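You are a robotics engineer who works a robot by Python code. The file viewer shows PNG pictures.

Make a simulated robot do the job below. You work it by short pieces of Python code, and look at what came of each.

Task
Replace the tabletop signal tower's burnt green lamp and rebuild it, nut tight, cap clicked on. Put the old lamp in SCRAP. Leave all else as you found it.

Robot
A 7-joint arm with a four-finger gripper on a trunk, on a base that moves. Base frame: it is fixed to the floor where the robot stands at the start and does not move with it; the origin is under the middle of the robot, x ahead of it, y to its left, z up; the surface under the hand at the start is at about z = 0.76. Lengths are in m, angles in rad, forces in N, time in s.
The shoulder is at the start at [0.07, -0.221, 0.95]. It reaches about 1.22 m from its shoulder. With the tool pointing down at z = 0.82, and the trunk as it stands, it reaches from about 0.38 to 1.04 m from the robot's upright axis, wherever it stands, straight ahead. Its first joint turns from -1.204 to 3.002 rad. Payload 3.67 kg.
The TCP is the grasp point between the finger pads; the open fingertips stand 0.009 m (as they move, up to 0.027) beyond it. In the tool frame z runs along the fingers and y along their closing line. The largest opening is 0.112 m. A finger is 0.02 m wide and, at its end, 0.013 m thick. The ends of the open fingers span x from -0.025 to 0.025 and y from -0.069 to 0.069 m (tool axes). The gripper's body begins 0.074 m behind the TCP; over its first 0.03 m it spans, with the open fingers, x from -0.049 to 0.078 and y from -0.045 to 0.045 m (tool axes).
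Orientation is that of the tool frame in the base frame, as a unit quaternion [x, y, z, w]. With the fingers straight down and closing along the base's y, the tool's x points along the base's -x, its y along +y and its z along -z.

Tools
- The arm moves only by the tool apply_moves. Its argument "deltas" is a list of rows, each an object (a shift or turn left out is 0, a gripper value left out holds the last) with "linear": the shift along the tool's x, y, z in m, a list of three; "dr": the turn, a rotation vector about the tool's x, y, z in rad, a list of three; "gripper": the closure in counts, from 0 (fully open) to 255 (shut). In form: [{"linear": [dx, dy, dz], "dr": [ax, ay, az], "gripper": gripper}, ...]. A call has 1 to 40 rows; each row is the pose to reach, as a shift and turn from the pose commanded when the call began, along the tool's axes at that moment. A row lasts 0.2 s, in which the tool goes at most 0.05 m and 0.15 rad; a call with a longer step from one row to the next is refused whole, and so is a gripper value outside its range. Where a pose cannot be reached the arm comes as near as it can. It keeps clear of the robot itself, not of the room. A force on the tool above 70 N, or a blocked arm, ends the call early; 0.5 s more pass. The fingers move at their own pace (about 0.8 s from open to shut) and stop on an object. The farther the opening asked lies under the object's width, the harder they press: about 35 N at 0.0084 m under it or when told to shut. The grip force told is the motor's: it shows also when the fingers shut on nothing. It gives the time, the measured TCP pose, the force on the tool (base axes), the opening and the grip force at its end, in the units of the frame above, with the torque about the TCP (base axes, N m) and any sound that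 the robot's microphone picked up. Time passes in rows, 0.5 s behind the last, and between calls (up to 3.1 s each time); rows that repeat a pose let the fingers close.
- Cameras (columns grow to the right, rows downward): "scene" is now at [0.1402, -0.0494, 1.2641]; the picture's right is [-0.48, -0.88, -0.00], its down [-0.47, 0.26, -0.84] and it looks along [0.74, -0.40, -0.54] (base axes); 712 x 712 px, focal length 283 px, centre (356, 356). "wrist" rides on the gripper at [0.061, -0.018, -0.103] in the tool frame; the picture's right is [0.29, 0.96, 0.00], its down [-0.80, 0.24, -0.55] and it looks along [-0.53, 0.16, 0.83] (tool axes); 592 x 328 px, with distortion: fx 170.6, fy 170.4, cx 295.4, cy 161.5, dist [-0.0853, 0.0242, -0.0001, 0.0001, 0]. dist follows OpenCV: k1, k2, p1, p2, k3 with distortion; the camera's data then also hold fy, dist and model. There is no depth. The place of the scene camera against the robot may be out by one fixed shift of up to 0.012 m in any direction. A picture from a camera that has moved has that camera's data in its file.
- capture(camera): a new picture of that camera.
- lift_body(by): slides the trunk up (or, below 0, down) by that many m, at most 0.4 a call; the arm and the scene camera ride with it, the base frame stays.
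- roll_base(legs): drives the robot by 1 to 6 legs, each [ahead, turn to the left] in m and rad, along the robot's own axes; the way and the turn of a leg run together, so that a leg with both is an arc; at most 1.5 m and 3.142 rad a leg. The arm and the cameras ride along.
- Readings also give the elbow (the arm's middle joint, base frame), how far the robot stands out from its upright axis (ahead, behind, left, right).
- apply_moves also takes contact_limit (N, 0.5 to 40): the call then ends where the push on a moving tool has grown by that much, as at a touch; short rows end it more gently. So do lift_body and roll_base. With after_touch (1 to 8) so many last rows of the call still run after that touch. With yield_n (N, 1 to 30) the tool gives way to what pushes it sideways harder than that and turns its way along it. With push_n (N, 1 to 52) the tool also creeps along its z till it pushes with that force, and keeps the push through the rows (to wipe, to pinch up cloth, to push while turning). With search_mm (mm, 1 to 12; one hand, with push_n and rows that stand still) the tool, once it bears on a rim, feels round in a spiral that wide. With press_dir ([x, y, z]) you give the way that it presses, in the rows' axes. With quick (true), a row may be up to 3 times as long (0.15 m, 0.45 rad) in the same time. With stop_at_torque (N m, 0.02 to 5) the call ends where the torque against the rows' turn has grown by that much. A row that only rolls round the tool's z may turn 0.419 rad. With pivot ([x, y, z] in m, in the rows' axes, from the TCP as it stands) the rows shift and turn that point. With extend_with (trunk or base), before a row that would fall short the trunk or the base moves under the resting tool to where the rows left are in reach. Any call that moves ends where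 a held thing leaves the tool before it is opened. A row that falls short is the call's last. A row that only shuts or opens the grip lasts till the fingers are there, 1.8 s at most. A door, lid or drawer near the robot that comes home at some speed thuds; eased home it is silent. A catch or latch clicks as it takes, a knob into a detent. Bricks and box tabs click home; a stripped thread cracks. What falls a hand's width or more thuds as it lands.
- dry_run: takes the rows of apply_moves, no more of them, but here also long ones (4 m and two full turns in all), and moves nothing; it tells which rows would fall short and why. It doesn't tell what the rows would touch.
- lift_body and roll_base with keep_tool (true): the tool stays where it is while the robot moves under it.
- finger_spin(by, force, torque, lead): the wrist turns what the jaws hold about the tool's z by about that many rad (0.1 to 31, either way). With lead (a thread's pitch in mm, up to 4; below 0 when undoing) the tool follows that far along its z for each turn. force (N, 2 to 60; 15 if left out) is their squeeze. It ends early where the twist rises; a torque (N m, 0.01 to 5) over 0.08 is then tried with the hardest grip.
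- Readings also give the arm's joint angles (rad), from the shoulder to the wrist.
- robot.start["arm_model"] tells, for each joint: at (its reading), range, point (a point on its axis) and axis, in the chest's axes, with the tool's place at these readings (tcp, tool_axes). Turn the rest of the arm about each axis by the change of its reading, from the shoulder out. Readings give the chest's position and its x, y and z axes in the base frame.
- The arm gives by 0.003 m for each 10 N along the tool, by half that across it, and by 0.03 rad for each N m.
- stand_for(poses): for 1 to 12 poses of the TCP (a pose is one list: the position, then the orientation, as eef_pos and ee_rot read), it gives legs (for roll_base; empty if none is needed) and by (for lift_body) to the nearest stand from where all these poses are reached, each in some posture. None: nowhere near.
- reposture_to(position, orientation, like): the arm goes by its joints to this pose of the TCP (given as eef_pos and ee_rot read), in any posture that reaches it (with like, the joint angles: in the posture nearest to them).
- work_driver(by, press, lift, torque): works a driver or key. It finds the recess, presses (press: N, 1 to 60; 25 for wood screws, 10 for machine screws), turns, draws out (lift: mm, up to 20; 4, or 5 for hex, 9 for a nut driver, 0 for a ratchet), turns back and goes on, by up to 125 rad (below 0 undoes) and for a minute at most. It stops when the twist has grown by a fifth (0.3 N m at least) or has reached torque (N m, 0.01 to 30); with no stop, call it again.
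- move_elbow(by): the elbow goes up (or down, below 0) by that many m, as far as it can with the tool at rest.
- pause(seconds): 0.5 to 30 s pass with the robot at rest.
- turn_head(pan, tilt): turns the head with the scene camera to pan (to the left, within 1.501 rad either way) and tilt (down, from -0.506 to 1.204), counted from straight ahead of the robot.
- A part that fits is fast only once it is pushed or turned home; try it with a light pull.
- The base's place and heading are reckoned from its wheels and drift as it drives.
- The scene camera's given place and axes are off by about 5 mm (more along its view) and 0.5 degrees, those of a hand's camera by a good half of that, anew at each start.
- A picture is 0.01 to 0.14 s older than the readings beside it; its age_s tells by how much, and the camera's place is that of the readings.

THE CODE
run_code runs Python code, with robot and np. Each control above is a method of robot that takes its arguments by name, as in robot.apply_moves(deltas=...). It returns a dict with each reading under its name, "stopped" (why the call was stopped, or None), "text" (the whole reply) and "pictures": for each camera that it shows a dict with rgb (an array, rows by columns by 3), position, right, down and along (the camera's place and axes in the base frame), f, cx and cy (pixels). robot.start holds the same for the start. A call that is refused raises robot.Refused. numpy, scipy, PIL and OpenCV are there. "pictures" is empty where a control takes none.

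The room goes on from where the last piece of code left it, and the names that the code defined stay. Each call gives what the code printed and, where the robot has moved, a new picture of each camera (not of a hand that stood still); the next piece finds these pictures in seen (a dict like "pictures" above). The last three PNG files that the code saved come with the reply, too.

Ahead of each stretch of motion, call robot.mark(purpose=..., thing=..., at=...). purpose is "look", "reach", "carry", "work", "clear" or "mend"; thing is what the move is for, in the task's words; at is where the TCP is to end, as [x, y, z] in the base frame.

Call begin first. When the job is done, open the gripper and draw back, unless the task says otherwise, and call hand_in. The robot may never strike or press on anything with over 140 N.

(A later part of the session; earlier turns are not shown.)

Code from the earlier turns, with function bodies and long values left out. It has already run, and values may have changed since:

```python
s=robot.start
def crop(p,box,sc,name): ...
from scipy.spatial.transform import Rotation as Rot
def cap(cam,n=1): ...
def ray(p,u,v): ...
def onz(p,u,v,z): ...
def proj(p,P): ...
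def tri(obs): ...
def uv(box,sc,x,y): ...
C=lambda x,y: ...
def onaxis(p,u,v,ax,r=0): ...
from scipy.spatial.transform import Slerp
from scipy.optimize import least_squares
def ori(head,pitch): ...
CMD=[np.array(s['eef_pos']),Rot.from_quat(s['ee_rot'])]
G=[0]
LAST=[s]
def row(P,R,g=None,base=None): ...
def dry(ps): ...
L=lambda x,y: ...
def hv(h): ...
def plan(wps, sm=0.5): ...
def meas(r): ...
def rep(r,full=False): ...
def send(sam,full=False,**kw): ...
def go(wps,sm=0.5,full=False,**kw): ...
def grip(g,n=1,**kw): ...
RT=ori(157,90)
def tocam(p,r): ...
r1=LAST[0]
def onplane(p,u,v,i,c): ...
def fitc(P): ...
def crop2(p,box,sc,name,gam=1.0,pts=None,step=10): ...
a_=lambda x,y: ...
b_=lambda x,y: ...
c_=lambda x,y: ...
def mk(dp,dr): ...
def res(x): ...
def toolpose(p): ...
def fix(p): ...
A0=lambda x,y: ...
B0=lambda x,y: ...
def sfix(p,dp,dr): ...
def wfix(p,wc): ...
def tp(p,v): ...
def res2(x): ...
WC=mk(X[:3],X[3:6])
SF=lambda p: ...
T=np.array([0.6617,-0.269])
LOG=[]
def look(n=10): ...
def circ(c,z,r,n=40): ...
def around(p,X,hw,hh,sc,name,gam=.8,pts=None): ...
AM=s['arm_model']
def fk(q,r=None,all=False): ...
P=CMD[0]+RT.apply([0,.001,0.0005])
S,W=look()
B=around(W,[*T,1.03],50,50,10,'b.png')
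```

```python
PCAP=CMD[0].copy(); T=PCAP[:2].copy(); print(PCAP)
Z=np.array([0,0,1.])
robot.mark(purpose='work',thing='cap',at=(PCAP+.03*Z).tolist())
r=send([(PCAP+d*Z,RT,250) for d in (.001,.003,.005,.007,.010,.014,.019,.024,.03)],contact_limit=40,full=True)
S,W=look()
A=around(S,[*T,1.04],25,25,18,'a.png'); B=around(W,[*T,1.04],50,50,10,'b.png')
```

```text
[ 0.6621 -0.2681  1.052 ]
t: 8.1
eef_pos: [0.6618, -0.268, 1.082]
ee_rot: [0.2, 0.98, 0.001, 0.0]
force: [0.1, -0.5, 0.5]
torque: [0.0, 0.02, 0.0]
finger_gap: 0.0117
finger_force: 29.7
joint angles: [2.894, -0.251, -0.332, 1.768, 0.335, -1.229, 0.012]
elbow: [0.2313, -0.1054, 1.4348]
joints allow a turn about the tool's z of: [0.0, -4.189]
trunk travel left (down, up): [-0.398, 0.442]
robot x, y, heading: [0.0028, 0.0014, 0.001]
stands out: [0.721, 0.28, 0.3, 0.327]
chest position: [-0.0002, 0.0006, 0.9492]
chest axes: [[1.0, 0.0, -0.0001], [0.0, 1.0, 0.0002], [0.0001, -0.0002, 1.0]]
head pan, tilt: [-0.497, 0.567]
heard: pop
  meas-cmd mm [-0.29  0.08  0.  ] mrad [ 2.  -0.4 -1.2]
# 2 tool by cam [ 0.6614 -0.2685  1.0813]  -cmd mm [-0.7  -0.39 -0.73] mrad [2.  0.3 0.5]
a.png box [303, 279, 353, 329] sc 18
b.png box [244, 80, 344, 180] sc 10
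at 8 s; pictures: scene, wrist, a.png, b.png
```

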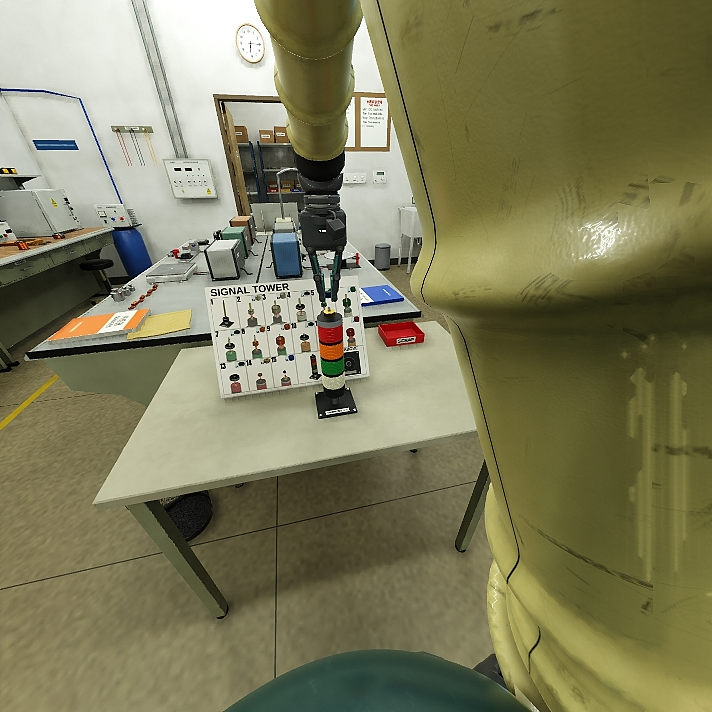

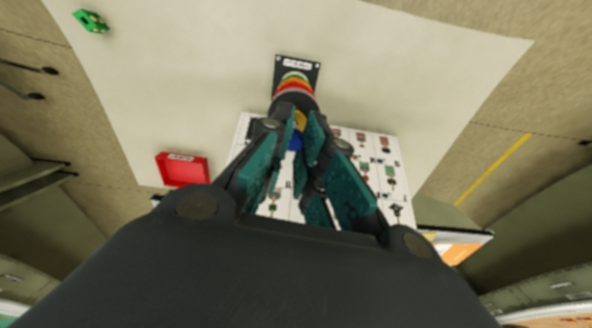

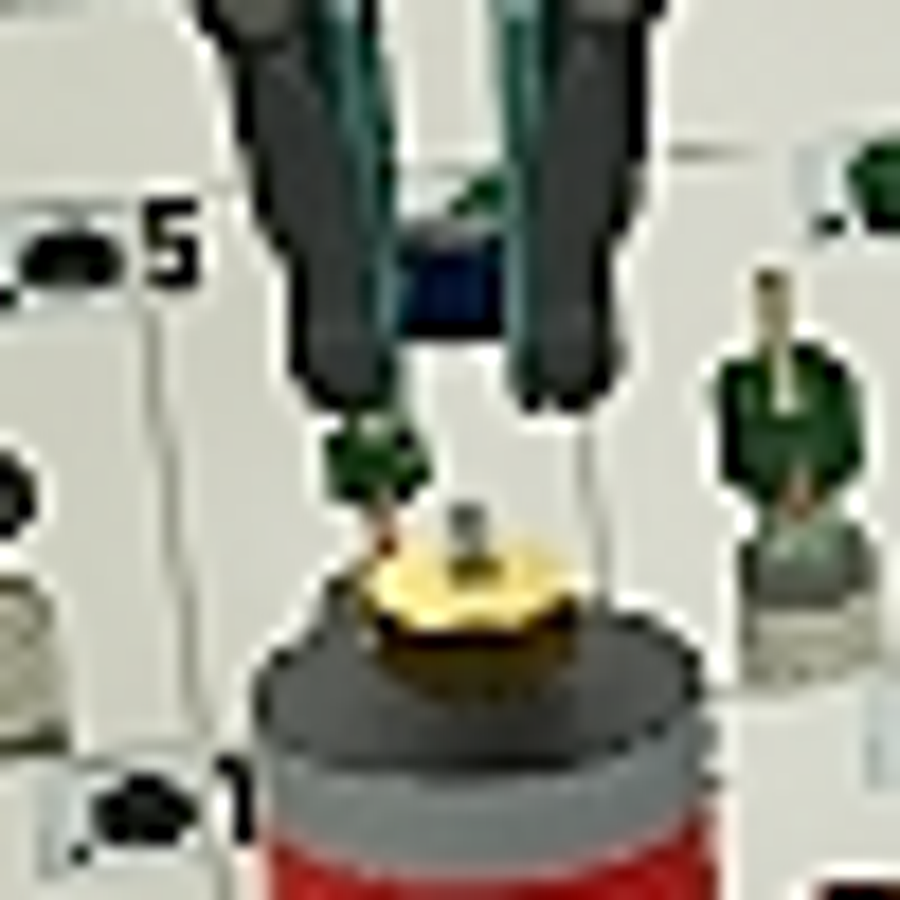

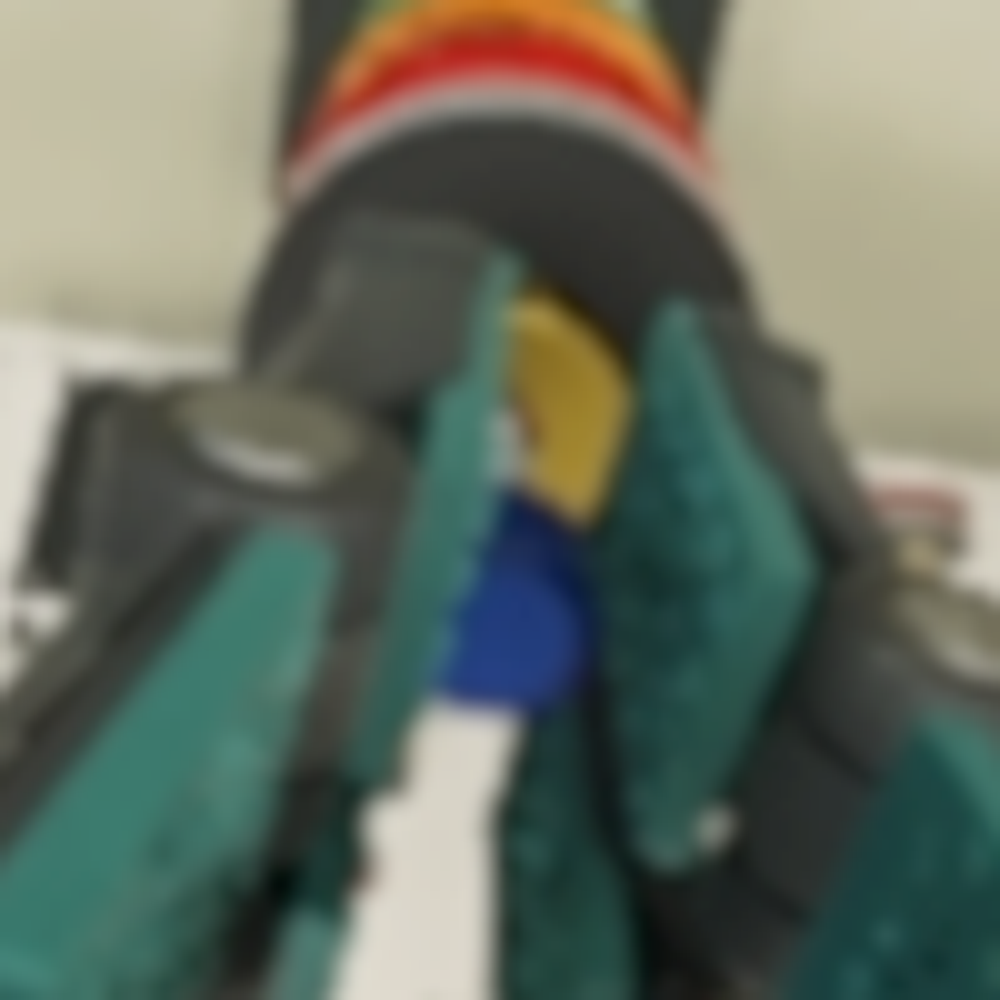

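```python
KC=np.array([0.545,-0.35])
robot.mark(purpose='carry',thing='cap',at=[*KC,.787])
r=go([([.575,-.33,1.078],RT,None,.2),([*KC,1.0],RT,None,.22),([*KC,.82],RT,None,.22),([*KC,.797],RT,None,.08)])
r=go([([*KC,.781],RT,None,.012)],sm=.1,contact_limit=3,full=True)
S,W=look()
A=around(S,[*KC,.77],25,25,18,'a.png'); B=around(W,[*KC,.77],50,50,10,'b.png')
```

```text
t 14.6 pos [0.5444, -0.3499, 0.7983] F [-1.1, -0.1, -0.5] M [0.02, 0.01, 0.01] gap 0.0117 gf 29.4 q [2.492, 1.196, 0.679, 2.255, -1.34, -1.381, 1.299] chest [-0.0002, 0.0002, 0.9498]
{"joints allow a turn about the tool's z of": [1.745, -4.189]}
  meas-cmd mm [-0.6  0.1  1.3] mrad [ 2.  -0.4 -1.2]
t: 16.5
eef_pos: [0.5434, -0.3504, 0.7874]
ee_rot: [0.2, 0.98, 0.001, 0.0]
force: [0.6, 0.1, 2.4]
torque: [-0.07, -0.03, -0.02]
finger_gap: 0.0117
finger_force: 29.8
joint angles: [2.482, 1.196, 0.665, 2.258, -1.36, -1.363, 1.3]
elbow: [0.2236, -0.6985, 1.0992]
joints allow a turn about the tool's z of: [1.745, -4.189]
trunk travel left (down, up): [-0.398, 0.442]
robot x, y, heading: [0.0028, 0.0014, 0.001]
stands out: [0.605, 0.28, 0.3, 0.792]
chest position: [-0.0002, 0.0002, 0.9498]
chest axes: [[1.0, 0.0, -0.0001], [0.0, 1.0, 0.0006], [0.0001, -0.0006, 1.0]]
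head pan, tilt: [-0.499, 0.567]
stopped in row 7: the force on the tool changed by as much as was asked; the commanded pose now lies on the row's line, as far along as the tool got
  meas-cmd mm [0. 0. 0.] mrad [0. 0. 0.]
# 3 tool by cam [ 0.5454 -0.3519  0.7873]  -cmd mm [ 2.   -1.55 -0.05] mrad [-1.4 -0.4  1.2]
a.png box [360, 392, 410, 442] sc 18
b.png box [246, 91, 346, 191] sc 10
at 16 s; pictures: scene, wrist, a.png, b.png
```

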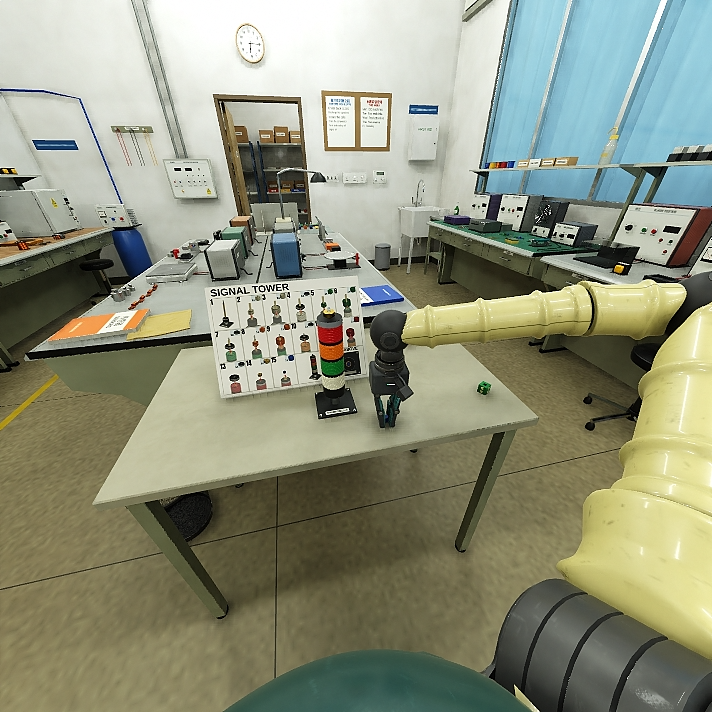

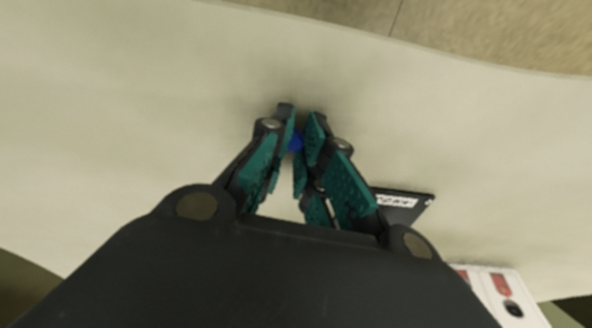

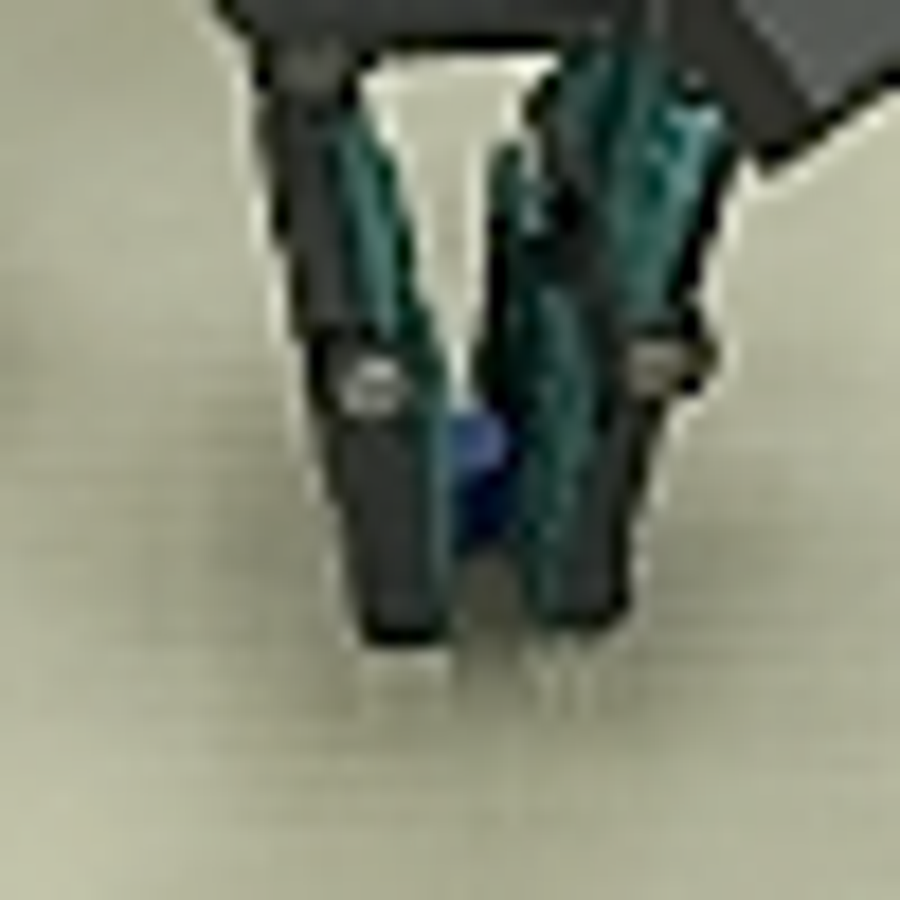

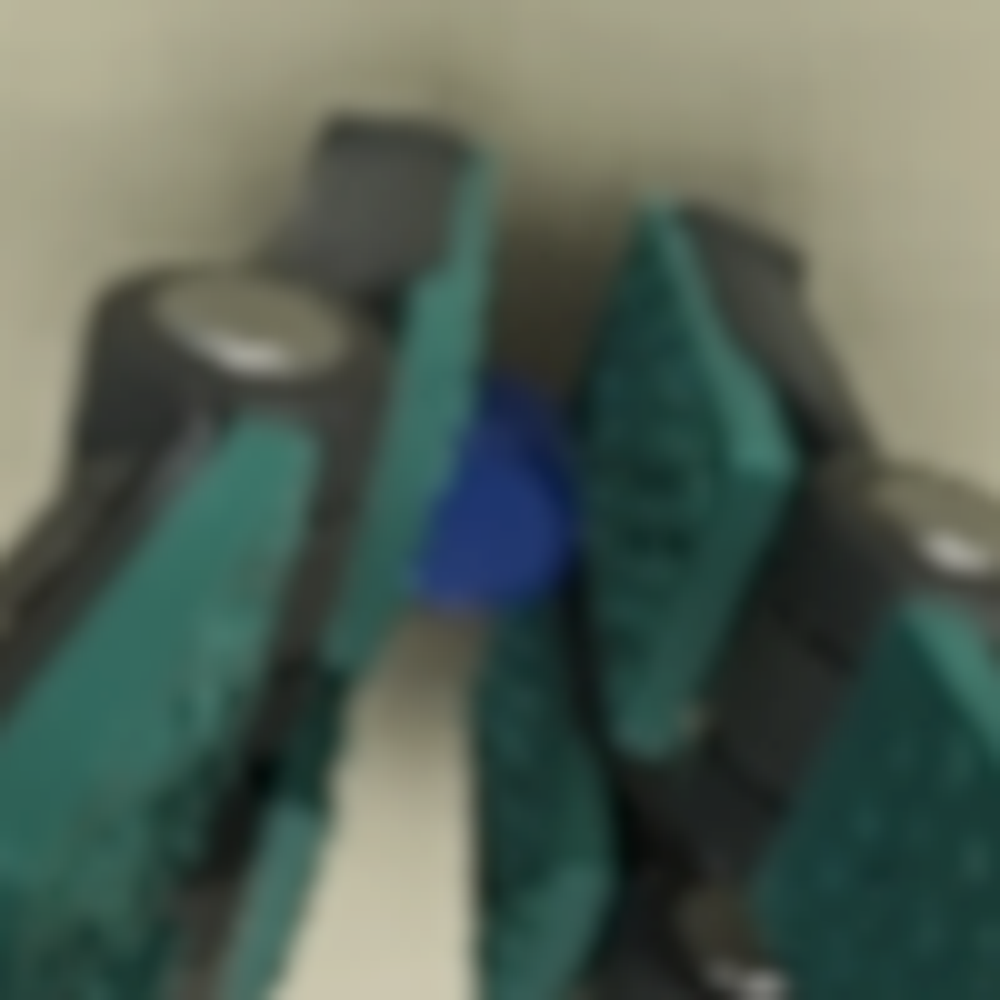

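```python
CMD[0]=np.array([*KC,.787]); CMD[1]=RT
def send(sam,full=False,**kw):
    for i in range(0,len(sam),40):
        ch=sam[i:i+40]
        r=robot.apply_moves(deltas=[row(P,R,g) for P,R,g in ch],**kw)
        if r['stopped']:
            Pm,Rm=meas(r); pts=[(CMD[0],CMD[1])]+[(np.array(a),b) for a,b,_ in ch]; best=(9,Pm,Rm)
            for (a,Ra),(b,Rb) in zip(pts[:-1],pts[1:]):
                L2=(b-a)@(b-a)
                if L2<1e-12: continue
                t=np.clip((Pm-a)@(b-a)/L2,0,1); c=a+t*(b-a); d=np.linalg.norm(c-Pm)
                if d<best[0]: best=(d,c,Slerp([0,1],Rot.concatenate([Ra,Rb]))(t))
            CMD[0],CMD[1]=best[1],best[2]; rep(r); print('STOP:',r['stopped'],'cmd',CMD[0]); return r
        CMD[0],CMD[1]=np.array(ch[-1][0]),ch[-1][1]
        if ch[-1][2] is not None: G[0]=ch[-1][2]
    rep(r,full); return r
def rep(r,full=False):
    LAST[0]=r; P,R=meas(r)
    skip=('ee_rot','trunk travel','stands out','chest axes','head pan','robot x')
    print('; '.join(l for l in r['text'].split('\n') if not l.startswith(skip)))
    print('  meas-cmd mm',((P-CMD[0])*1000).round(2),'mrad',((R*CMD[1].inv()).as_rotvec()*1000).round(1),'fk-cmd',((fk(r['joint angles'],r)[0]-CMD[0])*1000).round(2))
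W2=fix(LOG[2][1]); vs=[onz(W2,*uv((244,80),10,*q),1.022) for q in [(535,278),(637,385),(590,532)]]
for v in vs: d=v[:2]-T; print(np.linalg.norm(d),np.degrees(np.arctan2(d[1],d[0])))
robot.mark(purpose='clear',thing='cap',at=[*KC,.85])
r=grip(185)
robot.mark(purpose='reach',thing='nut',at=[*T,1.039])
r=go([([*KC,.82],RT,185,.1),([*KC,1.03],RT,160,.22),([.58,-.325,1.085],RT,160,.22),([*T,1.08],RT,160,.15)])
S,W=look()
A=around(S,[*KC,.77],25,25,18,'a.png'); B=around(W,[*T,1.02],35,35,14,'b.png',pts=[circ(T,1.010,.0274)])
```

```text
0.015417672426033424 163.95615724342247
0.013494224875570405 104.58857386067464
0.013642642354835418 31.97644140690063
t: 17.0; eef_pos: [0.5435, -0.353, 0.7892]; force: [-0.6, 0.6, 2.5]; mean force: [-0.14, 0.63, 2.65]; torque: [-0.04, -0.01, 0.0]; finger_gap: 0.0312; finger_force: 0.1; joint angles: [2.482, 1.196, 0.667, 2.257, -1.358, -1.365, 1.3]; elbow: [0.2236, -0.6985, 1.0992]; joints allow a turn about the tool's z of: [1.745, -4.189]; chest position: [0.0003, 0.0001, 0.9495]
  meas-cmd mm [-1.5 -3.   2.2] mrad [-0.  -0.  -1.2] fk-cmd [ 0.01 -0.33  0.28]
t: 20.2; eef_pos: [0.6616, -0.2675, 1.0801]; force: [-0.1, 0.6, 0.5]; torque: [-0.01, -0.01, 0.01]; finger_gap: 0.0406; finger_force: 0.1; joint angles: [2.588, 0.794, 0.902, 1.772, -0.911, -1.6, 1.154]; elbow: [0.2935, -0.5735, 1.2655]; joints allow a turn about the tool's z of: [2.967, -4.363]; chest position: [0.0003, 0.0001, 0.9496]
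  meas-cmd mm [-0.49  0.58  0.1 ] mrad [-0.4 -2.  -1.2] fk-cmd [ 0.25  1.49 -0.5 ]
# 4 tool by cam [ 0.6608 -0.2686  1.08  ]  -cmd mm [-1.24 -0.51  0.02] mrad [-0.2 -0.4 -0.8]
a.png box [360, 393, 410, 443] sc 18
b.png box [260, 88, 330, 158] sc 14
at 20 s; pictures: scene, wrist, a.png, b.png
```

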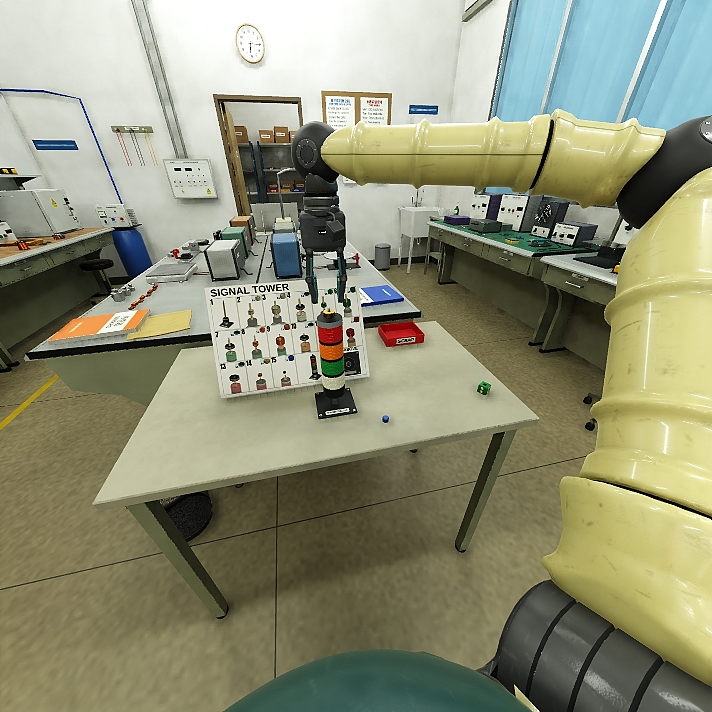

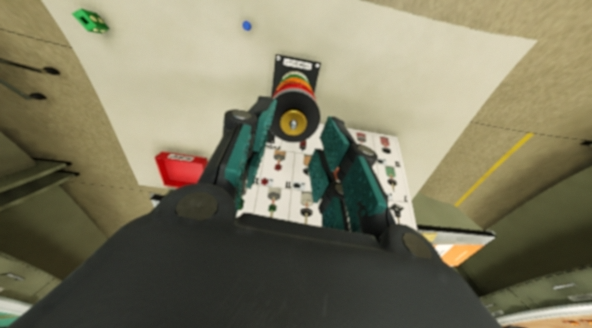

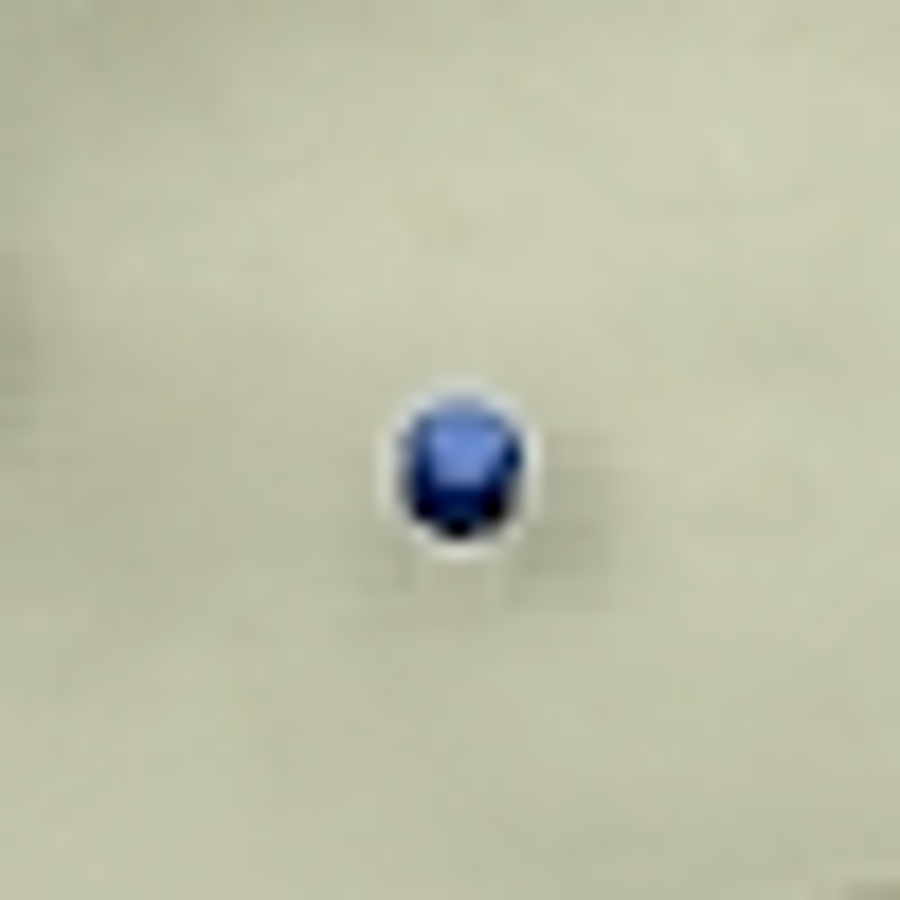

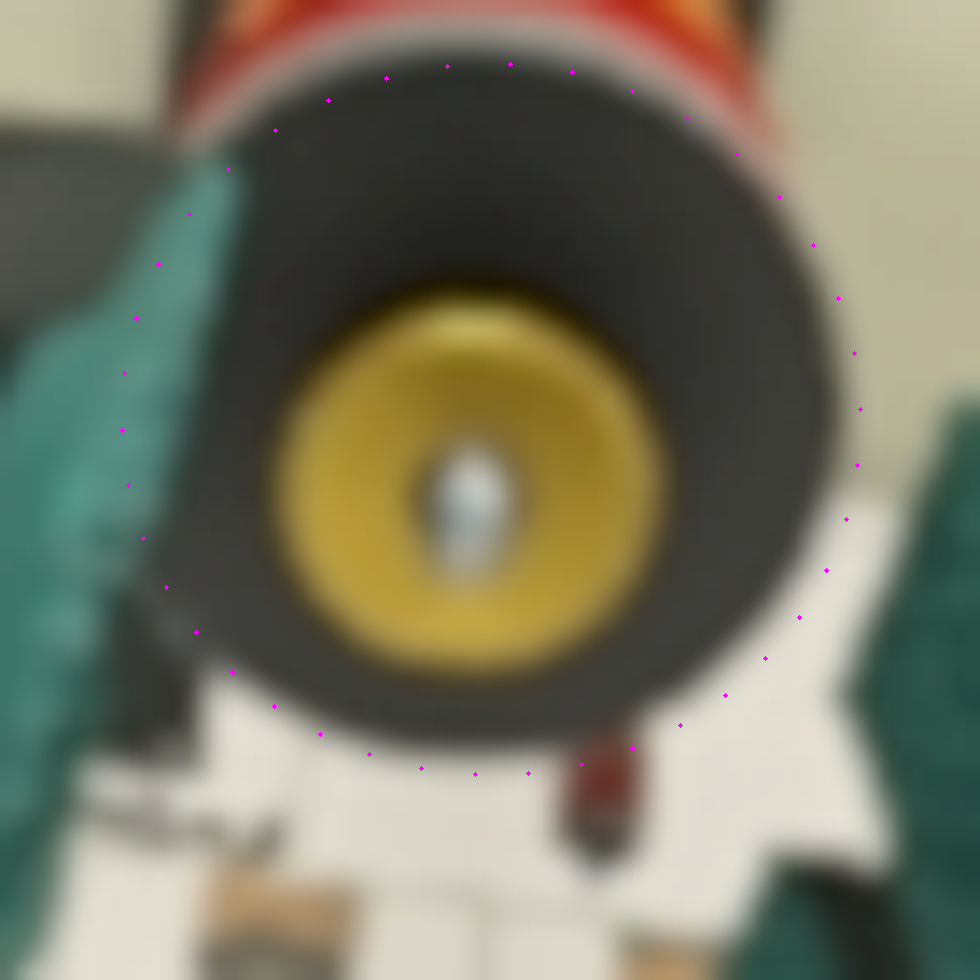

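```python
def wat(p,P,R):
    q=dict(p); q['position']=P+R.apply(WC['position'])
    for k in('right','down','along'): q[k]=R.apply(WC[k])
    return q
def look(n=10):
    S=cap('scene',3); W=cap('wrist',n); P,R=toolpose(W); LOG.append((S,W,CMD[0].copy(),CMD[1],LAST[0]))
    print('#',len(LOG)-1,'cmd',CMD[0],' cam-cmd mm',((P-CMD[0])*1000).round(2),'mrad',((R*CMD[1].inv()).as_rotvec()*1000).round(1))
    return SF(S),wat(W,*CMD)
Wc=wat(LOG[4][1],*CMD)
c,e=fitc([onz(Wc,*B(*q),1.022) for q in [(470,300),(600,350),(668,490),(620,615),(475,680),(330,620),(273,490),(335,355)]]); print('nut',c,e)
print('lid',fitc([onz(Wc,*B(*q),1.010) for q in [(470,50),(700,125),(838,400),(760,625),(630,718),(460,755),(300,722),(280,110)]]))
print('tip',onaxis(Wc,*B(467,570),np.r_[T,0]), onaxis(SF(LOG[2][0]),*uv((303,279),18,465,510),np.r_[T,0]))
print('cap',onz(Wc,247,25.5,.767),onz(S,*A(462,465),.767))
```

```text
nut [ 0.6627 -0.2688  0.0138] 0.00017422015464539642
lid (array([ 0.662 , -0.2688,  0.027 ]), np.float64(0.0005481916161384597))
tip [ 0.662  -0.2689  1.0366] [ 0.662  -0.2683  1.0327]
cap [ 0.5454 -0.3502  0.767 ] [ 0.5444 -0.3517  0.767 ]
at 20 s; pictures: none, as the robot has not moved
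```

```python
T=np.array([.6621,-.2684])
r=go([([*T,1.05],RT,165,.08),([*T,1.0395],RT,168,.03)],sm=.4)
S,W=look()
A=around(S,[*T,1.02],25,25,18,'a.png')
if abs(r['force'][2])<3:
    robot.mark(purpose='work',thing='nut',at=[*T,1.05])
    r=robot.finger_spin(by=-12.6,force=20,torque=1.0,lead=-1.0); rep(r)
    S,W=look(); W=wat(W,*fk(r['joint angles']))
    A=around(S,[*T,1.02],25,25,18,'b.png'); B=around(W,[*T,1.02],45,45,11,'c.png',pts=[circ(T,1.022,.0138)])
```

```text
t: 21.9; eef_pos: [0.6625, -0.2692, 1.0396]; force: [0.7, 0.2, 0.3]; torque: [-0.01, 0.0, 0.01]; finger_gap: 0.0374; finger_force: 0.0; joint angles: [2.56, 0.815, 0.883, 1.826, -0.946, -1.545, 1.175]; elbow: [0.2976, -0.5782, 1.2499]; joints allow a turn about the tool's z of: [2.967, -4.363]; chest position: [0.0005, 0.0001, 0.9498]
  meas-cmd mm [ 0.4 -0.8  0.1] mrad [-2.   0.4 -1.2] fk-cmd [ 0.14  1.61 -0.69]
# 5 cmd [ 0.6621 -0.2684  1.0395]  cam-cmd mm [-0.22  0.68 -0.02] mrad [ 1.   0.3 -1.8]
a.png box [304, 288, 354, 338] sc 18
t: 52.8; eef_pos: [0.6616, -0.2672, 1.0417]; force: [0.2, -0.1, -0.2]; mean force: [0.25, -0.43, 0.35]; torque: [0.0, -0.01, 0.0]; finger_gap: 0.0344; finger_force: 0.0; joint angles: [2.667, 0.744, 0.726, 1.829, -0.874, -1.456, -2.075]; elbow: [0.2736, -0.5574, 1.2928]; chest position: [0.0005, 0.0002, 0.9498]; fingers rolled: -12.601; strokes: 5
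  meas-cmd mm [-0.5  1.2  2.2] mrad [   16.4   -12.8 -3100. ] fk-cmd [0.43 1.88 1.69]
# 6 cmd [ 0.6621 -0.2684  1.0395]  cam-cmd mm [ 1.41 -0.36  1.32] mrad [   15.9   -12.9 -3098.1]
b.png box [304, 288, 354, 338] sc 18
c.png box [251, 95, 341, 185] sc 11
at 53 s; pictures: scene, wrist, a.png, b.png, c.png
```

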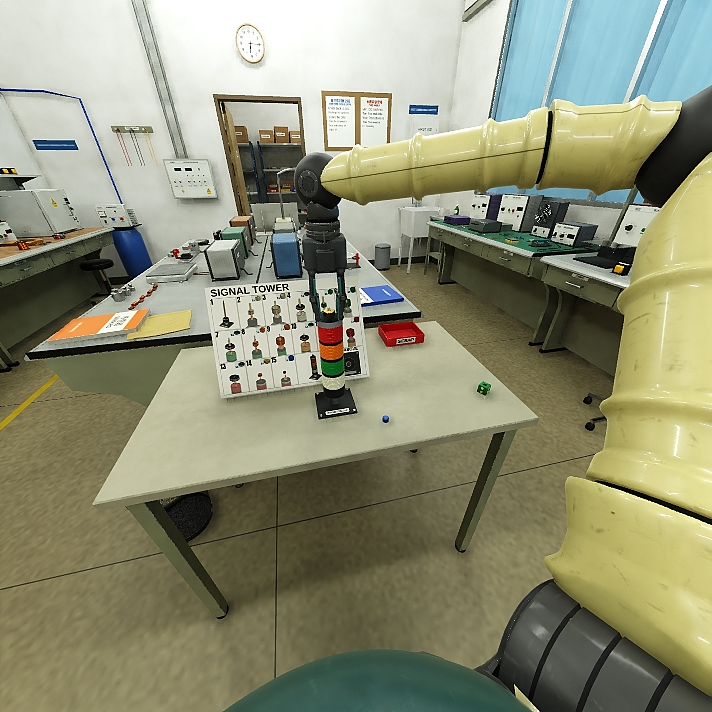

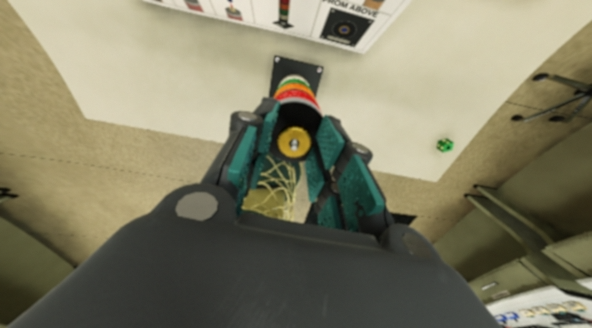

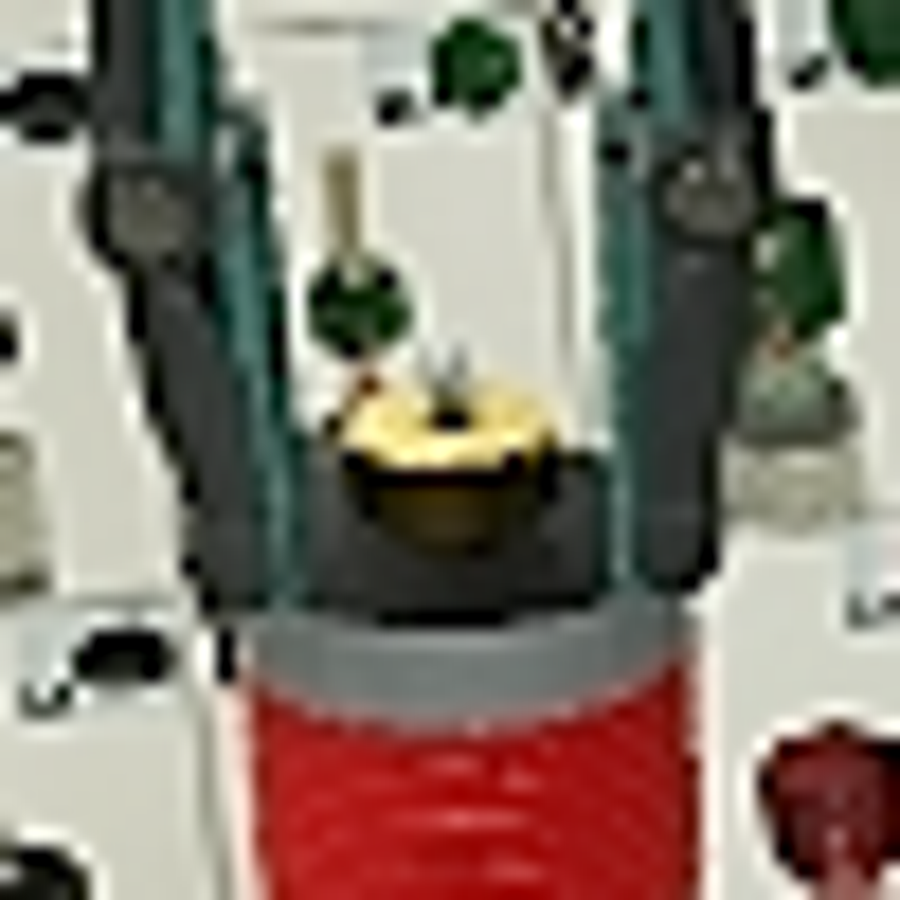

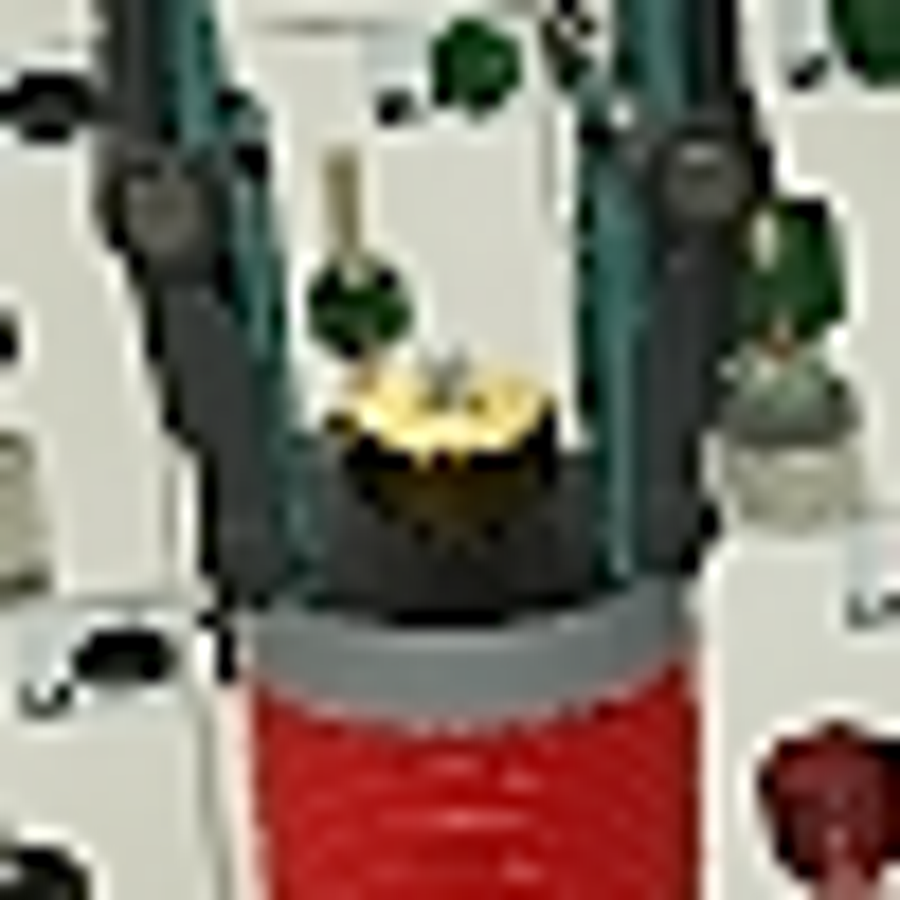

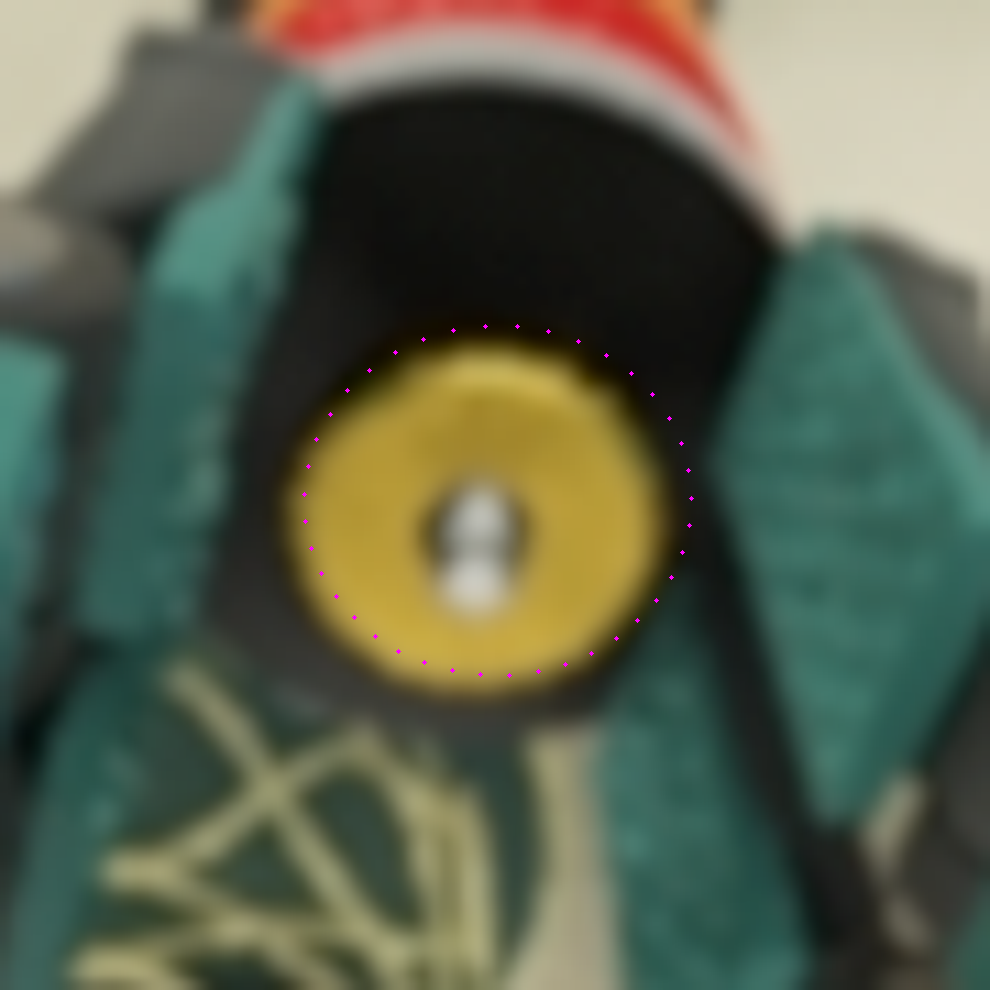

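```python
def zax(r): R=meas(r)[1].as_matrix(); return R[:,2].round(4), np.degrees(np.arctan2(R[1,0],R[0,0])).round(2)
print(zax(LAST[0]))
r=robot.finger_spin(by=-31,force=20,torque=1.0,lead=-1.0); rep(r); print(zax(r))
S,W=look(); W=wat(W,*meas(r))
A=around(S,[*T,1.02],25,25,18,'b.png'); B=around(W,[*T,1.02],45,45,11,'c.png')
```

```text
(array([ 0.0107, -0.008 , -0.9999]), np.float64(-20.62))
t: 91.5; eef_pos: [0.6631, -0.269, 1.0478]; force: [-0.1, 1.6, -0.6]; torque: [0.03, 0.02, 0.0]; finger_gap: 0.0229; finger_force: 34.9; joint angles: [2.616, 0.792, 0.82, 1.824, -0.918, -1.508, -2.759]; elbow: [0.2849, -0.5734, 1.2687]; chest position: [-0.0005, -0.0009, 0.9492]; fingers rolled: -13.265; strokes: 5; stopped: it has come off its thread and is still held
  meas-cmd mm [ 1.  -0.6  8.3] mrad [   25.1    -5.1 -2378.2] fk-cmd [-0.62 -0.73  7.77]
(array([ 0.0197,  0.0036, -0.9998]), np.float64(20.73))
# 7 cmd [ 0.6621 -0.2684  1.0395]  cam-cmd mm [0.39 0.15 7.42] mrad [   25.4    -7.9 -2379.5]
b.png box [304, 287, 354, 337] sc 18
c.png box [247, 92, 337, 182] sc 11
at 92 s; pictures: scene, wrist, b.png, c.png
```

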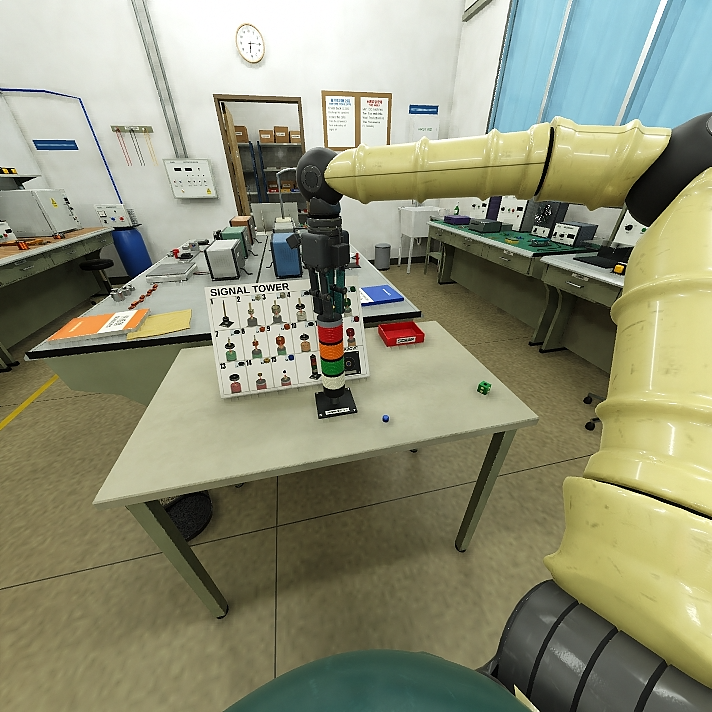

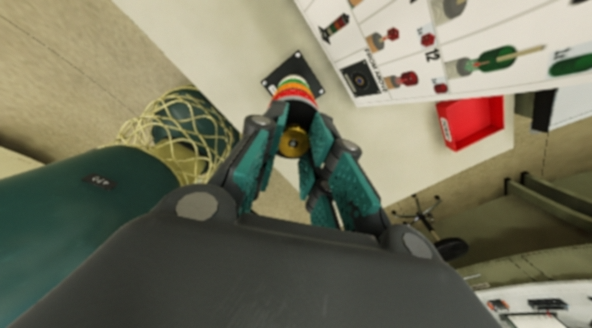

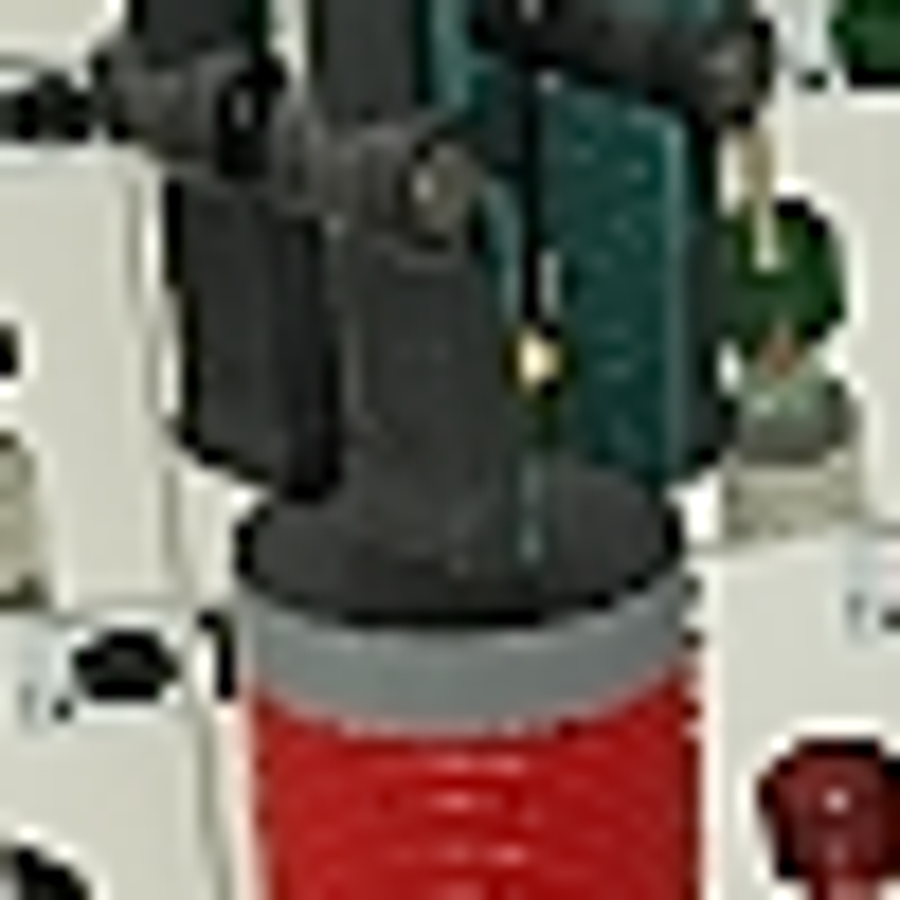

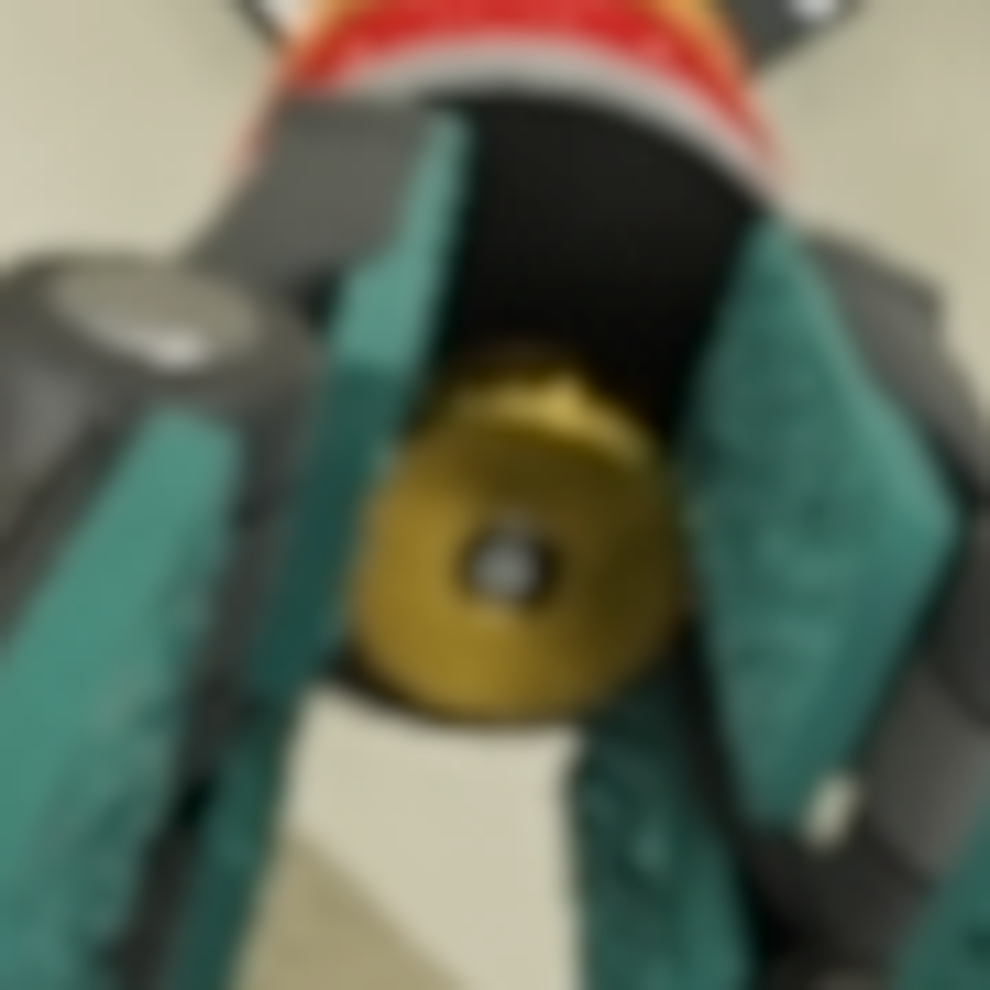

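```python
Pm,Rm=meas(LAST[0]); Pc,Rc=toolpose(LOG[-1][1]); CMD[0]=(Pm+Pc)/2; CMD[1]=Rot.concatenate([Rm,Rc]).mean(); G[0]=228
PNUT=CMD[0].copy(); RNUT=CMD[1]; print(PNUT)
RG=np.array(AM['range'])
def ik(P,R,q0,ez=None):
    def f(q):
        p,r_,pts=fk(q,all=True); return np.r_[(p-P)*10,(r_*R.inv()).as_rotvec()*3,(q-q0)*.003,0 if ez is None else (pts[3][2]-ez)*2]
    o=least_squares(f,np.clip(q0,RG[:,0]+.01,RG[:,1]-.01),bounds=(RG[:,0],RG[:,1])); return o.x,np.abs(o.fun[:6]).max().round(3),fk(o.x,all=True)[2][3]
for hd in (35,60):
  for z in (.913,1.08):
    for ez in (1.1,1.25,1.4):
        for q0 in ([2.5,1,.7,2.2,0,.5,0],[2.5,1,.7,2.2,-2,-.5,-2],[2.5,1,.7,2.2,-2,-.5,2]):
            q,e,el=ik(np.r_[T,z],ori(hd,20),np.array(q0),ez)
            if e<.005: print(hd,z,ez,q.round(2),el.round(2))
```

```text
[ 0.6628 -0.2686  1.0474]
35 0.913 1.1 [2.83 1.26 0.27 2.35 0.64 0.25 1.18] [ 0.16 -0.71  1.1 ]
35 0.913 1.1 [ 2.83  1.26  0.27  2.35 -2.51 -0.25 -1.96] [ 0.16 -0.71  1.1 ]
35 0.913 1.1 [2.83 1.26 0.27 2.35 0.63 0.25 1.18] [ 0.16 -0.71  1.1 ]
35 0.913 1.25 [ 2.93  0.92  0.    2.35 -0.76  0.28  2.73] [ 0.17 -0.64  1.25]
35 0.913 1.25 [ 2.93  0.92  0.    2.35 -0.76  0.28  2.73] [ 0.17 -0.64  1.25]
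35 1.08 1.1 [2.86 1.29 0.64 2.25 1.55 0.48 0.47] [ 0.14 -0.72  1.1 ]
35 1.08 1.1 [ 2.86  1.29  0.63  2.25 -1.59 -0.48 -2.67] [ 0.14 -0.72  1.1 ]
60 0.913 1.1 [ 2.75  1.24  0.31  2.15 -0.12 -0.37  1.78] [ 0.17 -0.71  1.1 ]
60 0.913 1.1 [ 2.75  1.24  0.31  2.15 -0.12 -0.37  1.78] [ 0.17 -0.71  1.1 ]
60 0.913 1.25 [ 2.86  0.9  -0.01  2.15  0.82 -0.51  0.94] [ 0.2  -0.63  1.25]
60 0.913 1.25 [ 2.86  0.9  -0.01  2.15 -2.32  0.51 -2.2 ] [ 0.2  -0.63  1.25]
60 0.913 1.25 [ 2.86  0.9  -0.01  2.15  0.82 -0.51  0.94] [ 0.2  -0.63  1.25]
60 0.913 1.4 [ 2.7   0.2  -0.39  2.15  1.47 -1.22  0.54] [ 0.32 -0.34  1.39]
60 0.913 1.4 [ 2.7   0.2  -0.39  2.15 -1.67  1.22 -2.61] [ 0.32 -0.34  1.39]
60 0.913 1.4 [ 2.7   0.2  -0.39  2.15  1.47 -1.22  0.54] [ 0.32 -0.34  1.39]
60 1.08 1.1 [ 2.77  1.27  0.65  2.06 -0.5  -0.58  2.38] [ 0.16 -0.71  1.1 ]
60 1.08 1.1 [ 2.77  1.27  0.65  2.06 -0.5  -0.58  2.38] [ 0.16 -0.71  1.1 ]
at 92 s; pictures: none, as the robot has not moved
```

```python
KN=np.array([0.565,-0.425])
robot.mark(purpose='carry',thing='nut',at=[*KN,.79])
r=go([([*PNUT[:2],1.075],RNUT,None,.025)],sm=.3,contact_limit=8)
S,W=look()
A=around(S,[*T,1.03],25,25,18,'a.png')
if not r['stopped']:
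    wps=[([.64,-.30,1.085],ori(355,90),None,.1),([*KN,1.06],ori(290,90),None,.2),([*KN,.83],ori(165,90),None,.2),([*KN,.799],RT,None,.06)]
    d=robot.dry_run(deltas=[row(P,R) for P,R,_,_ in wps]); print(d['text'])
    if 'every row' in d['text']:
        sam=plan(wps); print(len(sam))
        r=send(sam)
        r=go([([*KN,.783],RT,None,.012)],sm=.1,contact_limit=3)
        S,W=look()
        A=around(S,[*KN,.77],25,25,18,'b.png'); B=around(W,[*KN,.77],45,45,11,'c.png')
```

```text
t: 93.2; eef_pos: [0.6608, -0.2679, 1.0759]; force: [0.2, -1.0, -0.2]; torque: [-0.01, 0.04, 0.0]; finger_gap: 0.0229; finger_force: 34.6; joint angles: [2.635, 0.777, 0.833, 1.785, -0.892, -1.546, -2.775]; elbow: [0.2779, -0.5671, 1.283]; joints allow a turn about the tool's z of: [5.411, -0.349]; chest position: [-0.0004, -0.001, 0.9492]
  meas-cmd mm [-2.    0.72  0.9 ] mrad [-1.   0.2  0.7] fk-cmd [-0.62 -0.12  0.92]
# 8 cmd [ 0.6628 -0.2686  1.075 ]  cam-cmd mm [-0.    1.54 -0.02] mrad [-0.8  0.9  0.5]
a.png box [303, 283, 353, 333] sc 18
would fall short: row 3, 4 (row 3: joint 7 at its end (1 is at the shoulder); short by 0.124 m and 2.217 rad; another posture of the arm reaches the last pose; with extend_with the robot looks for a place from which the rows are in reach)
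at 93 s; pictures: scene, wrist, a.png
```

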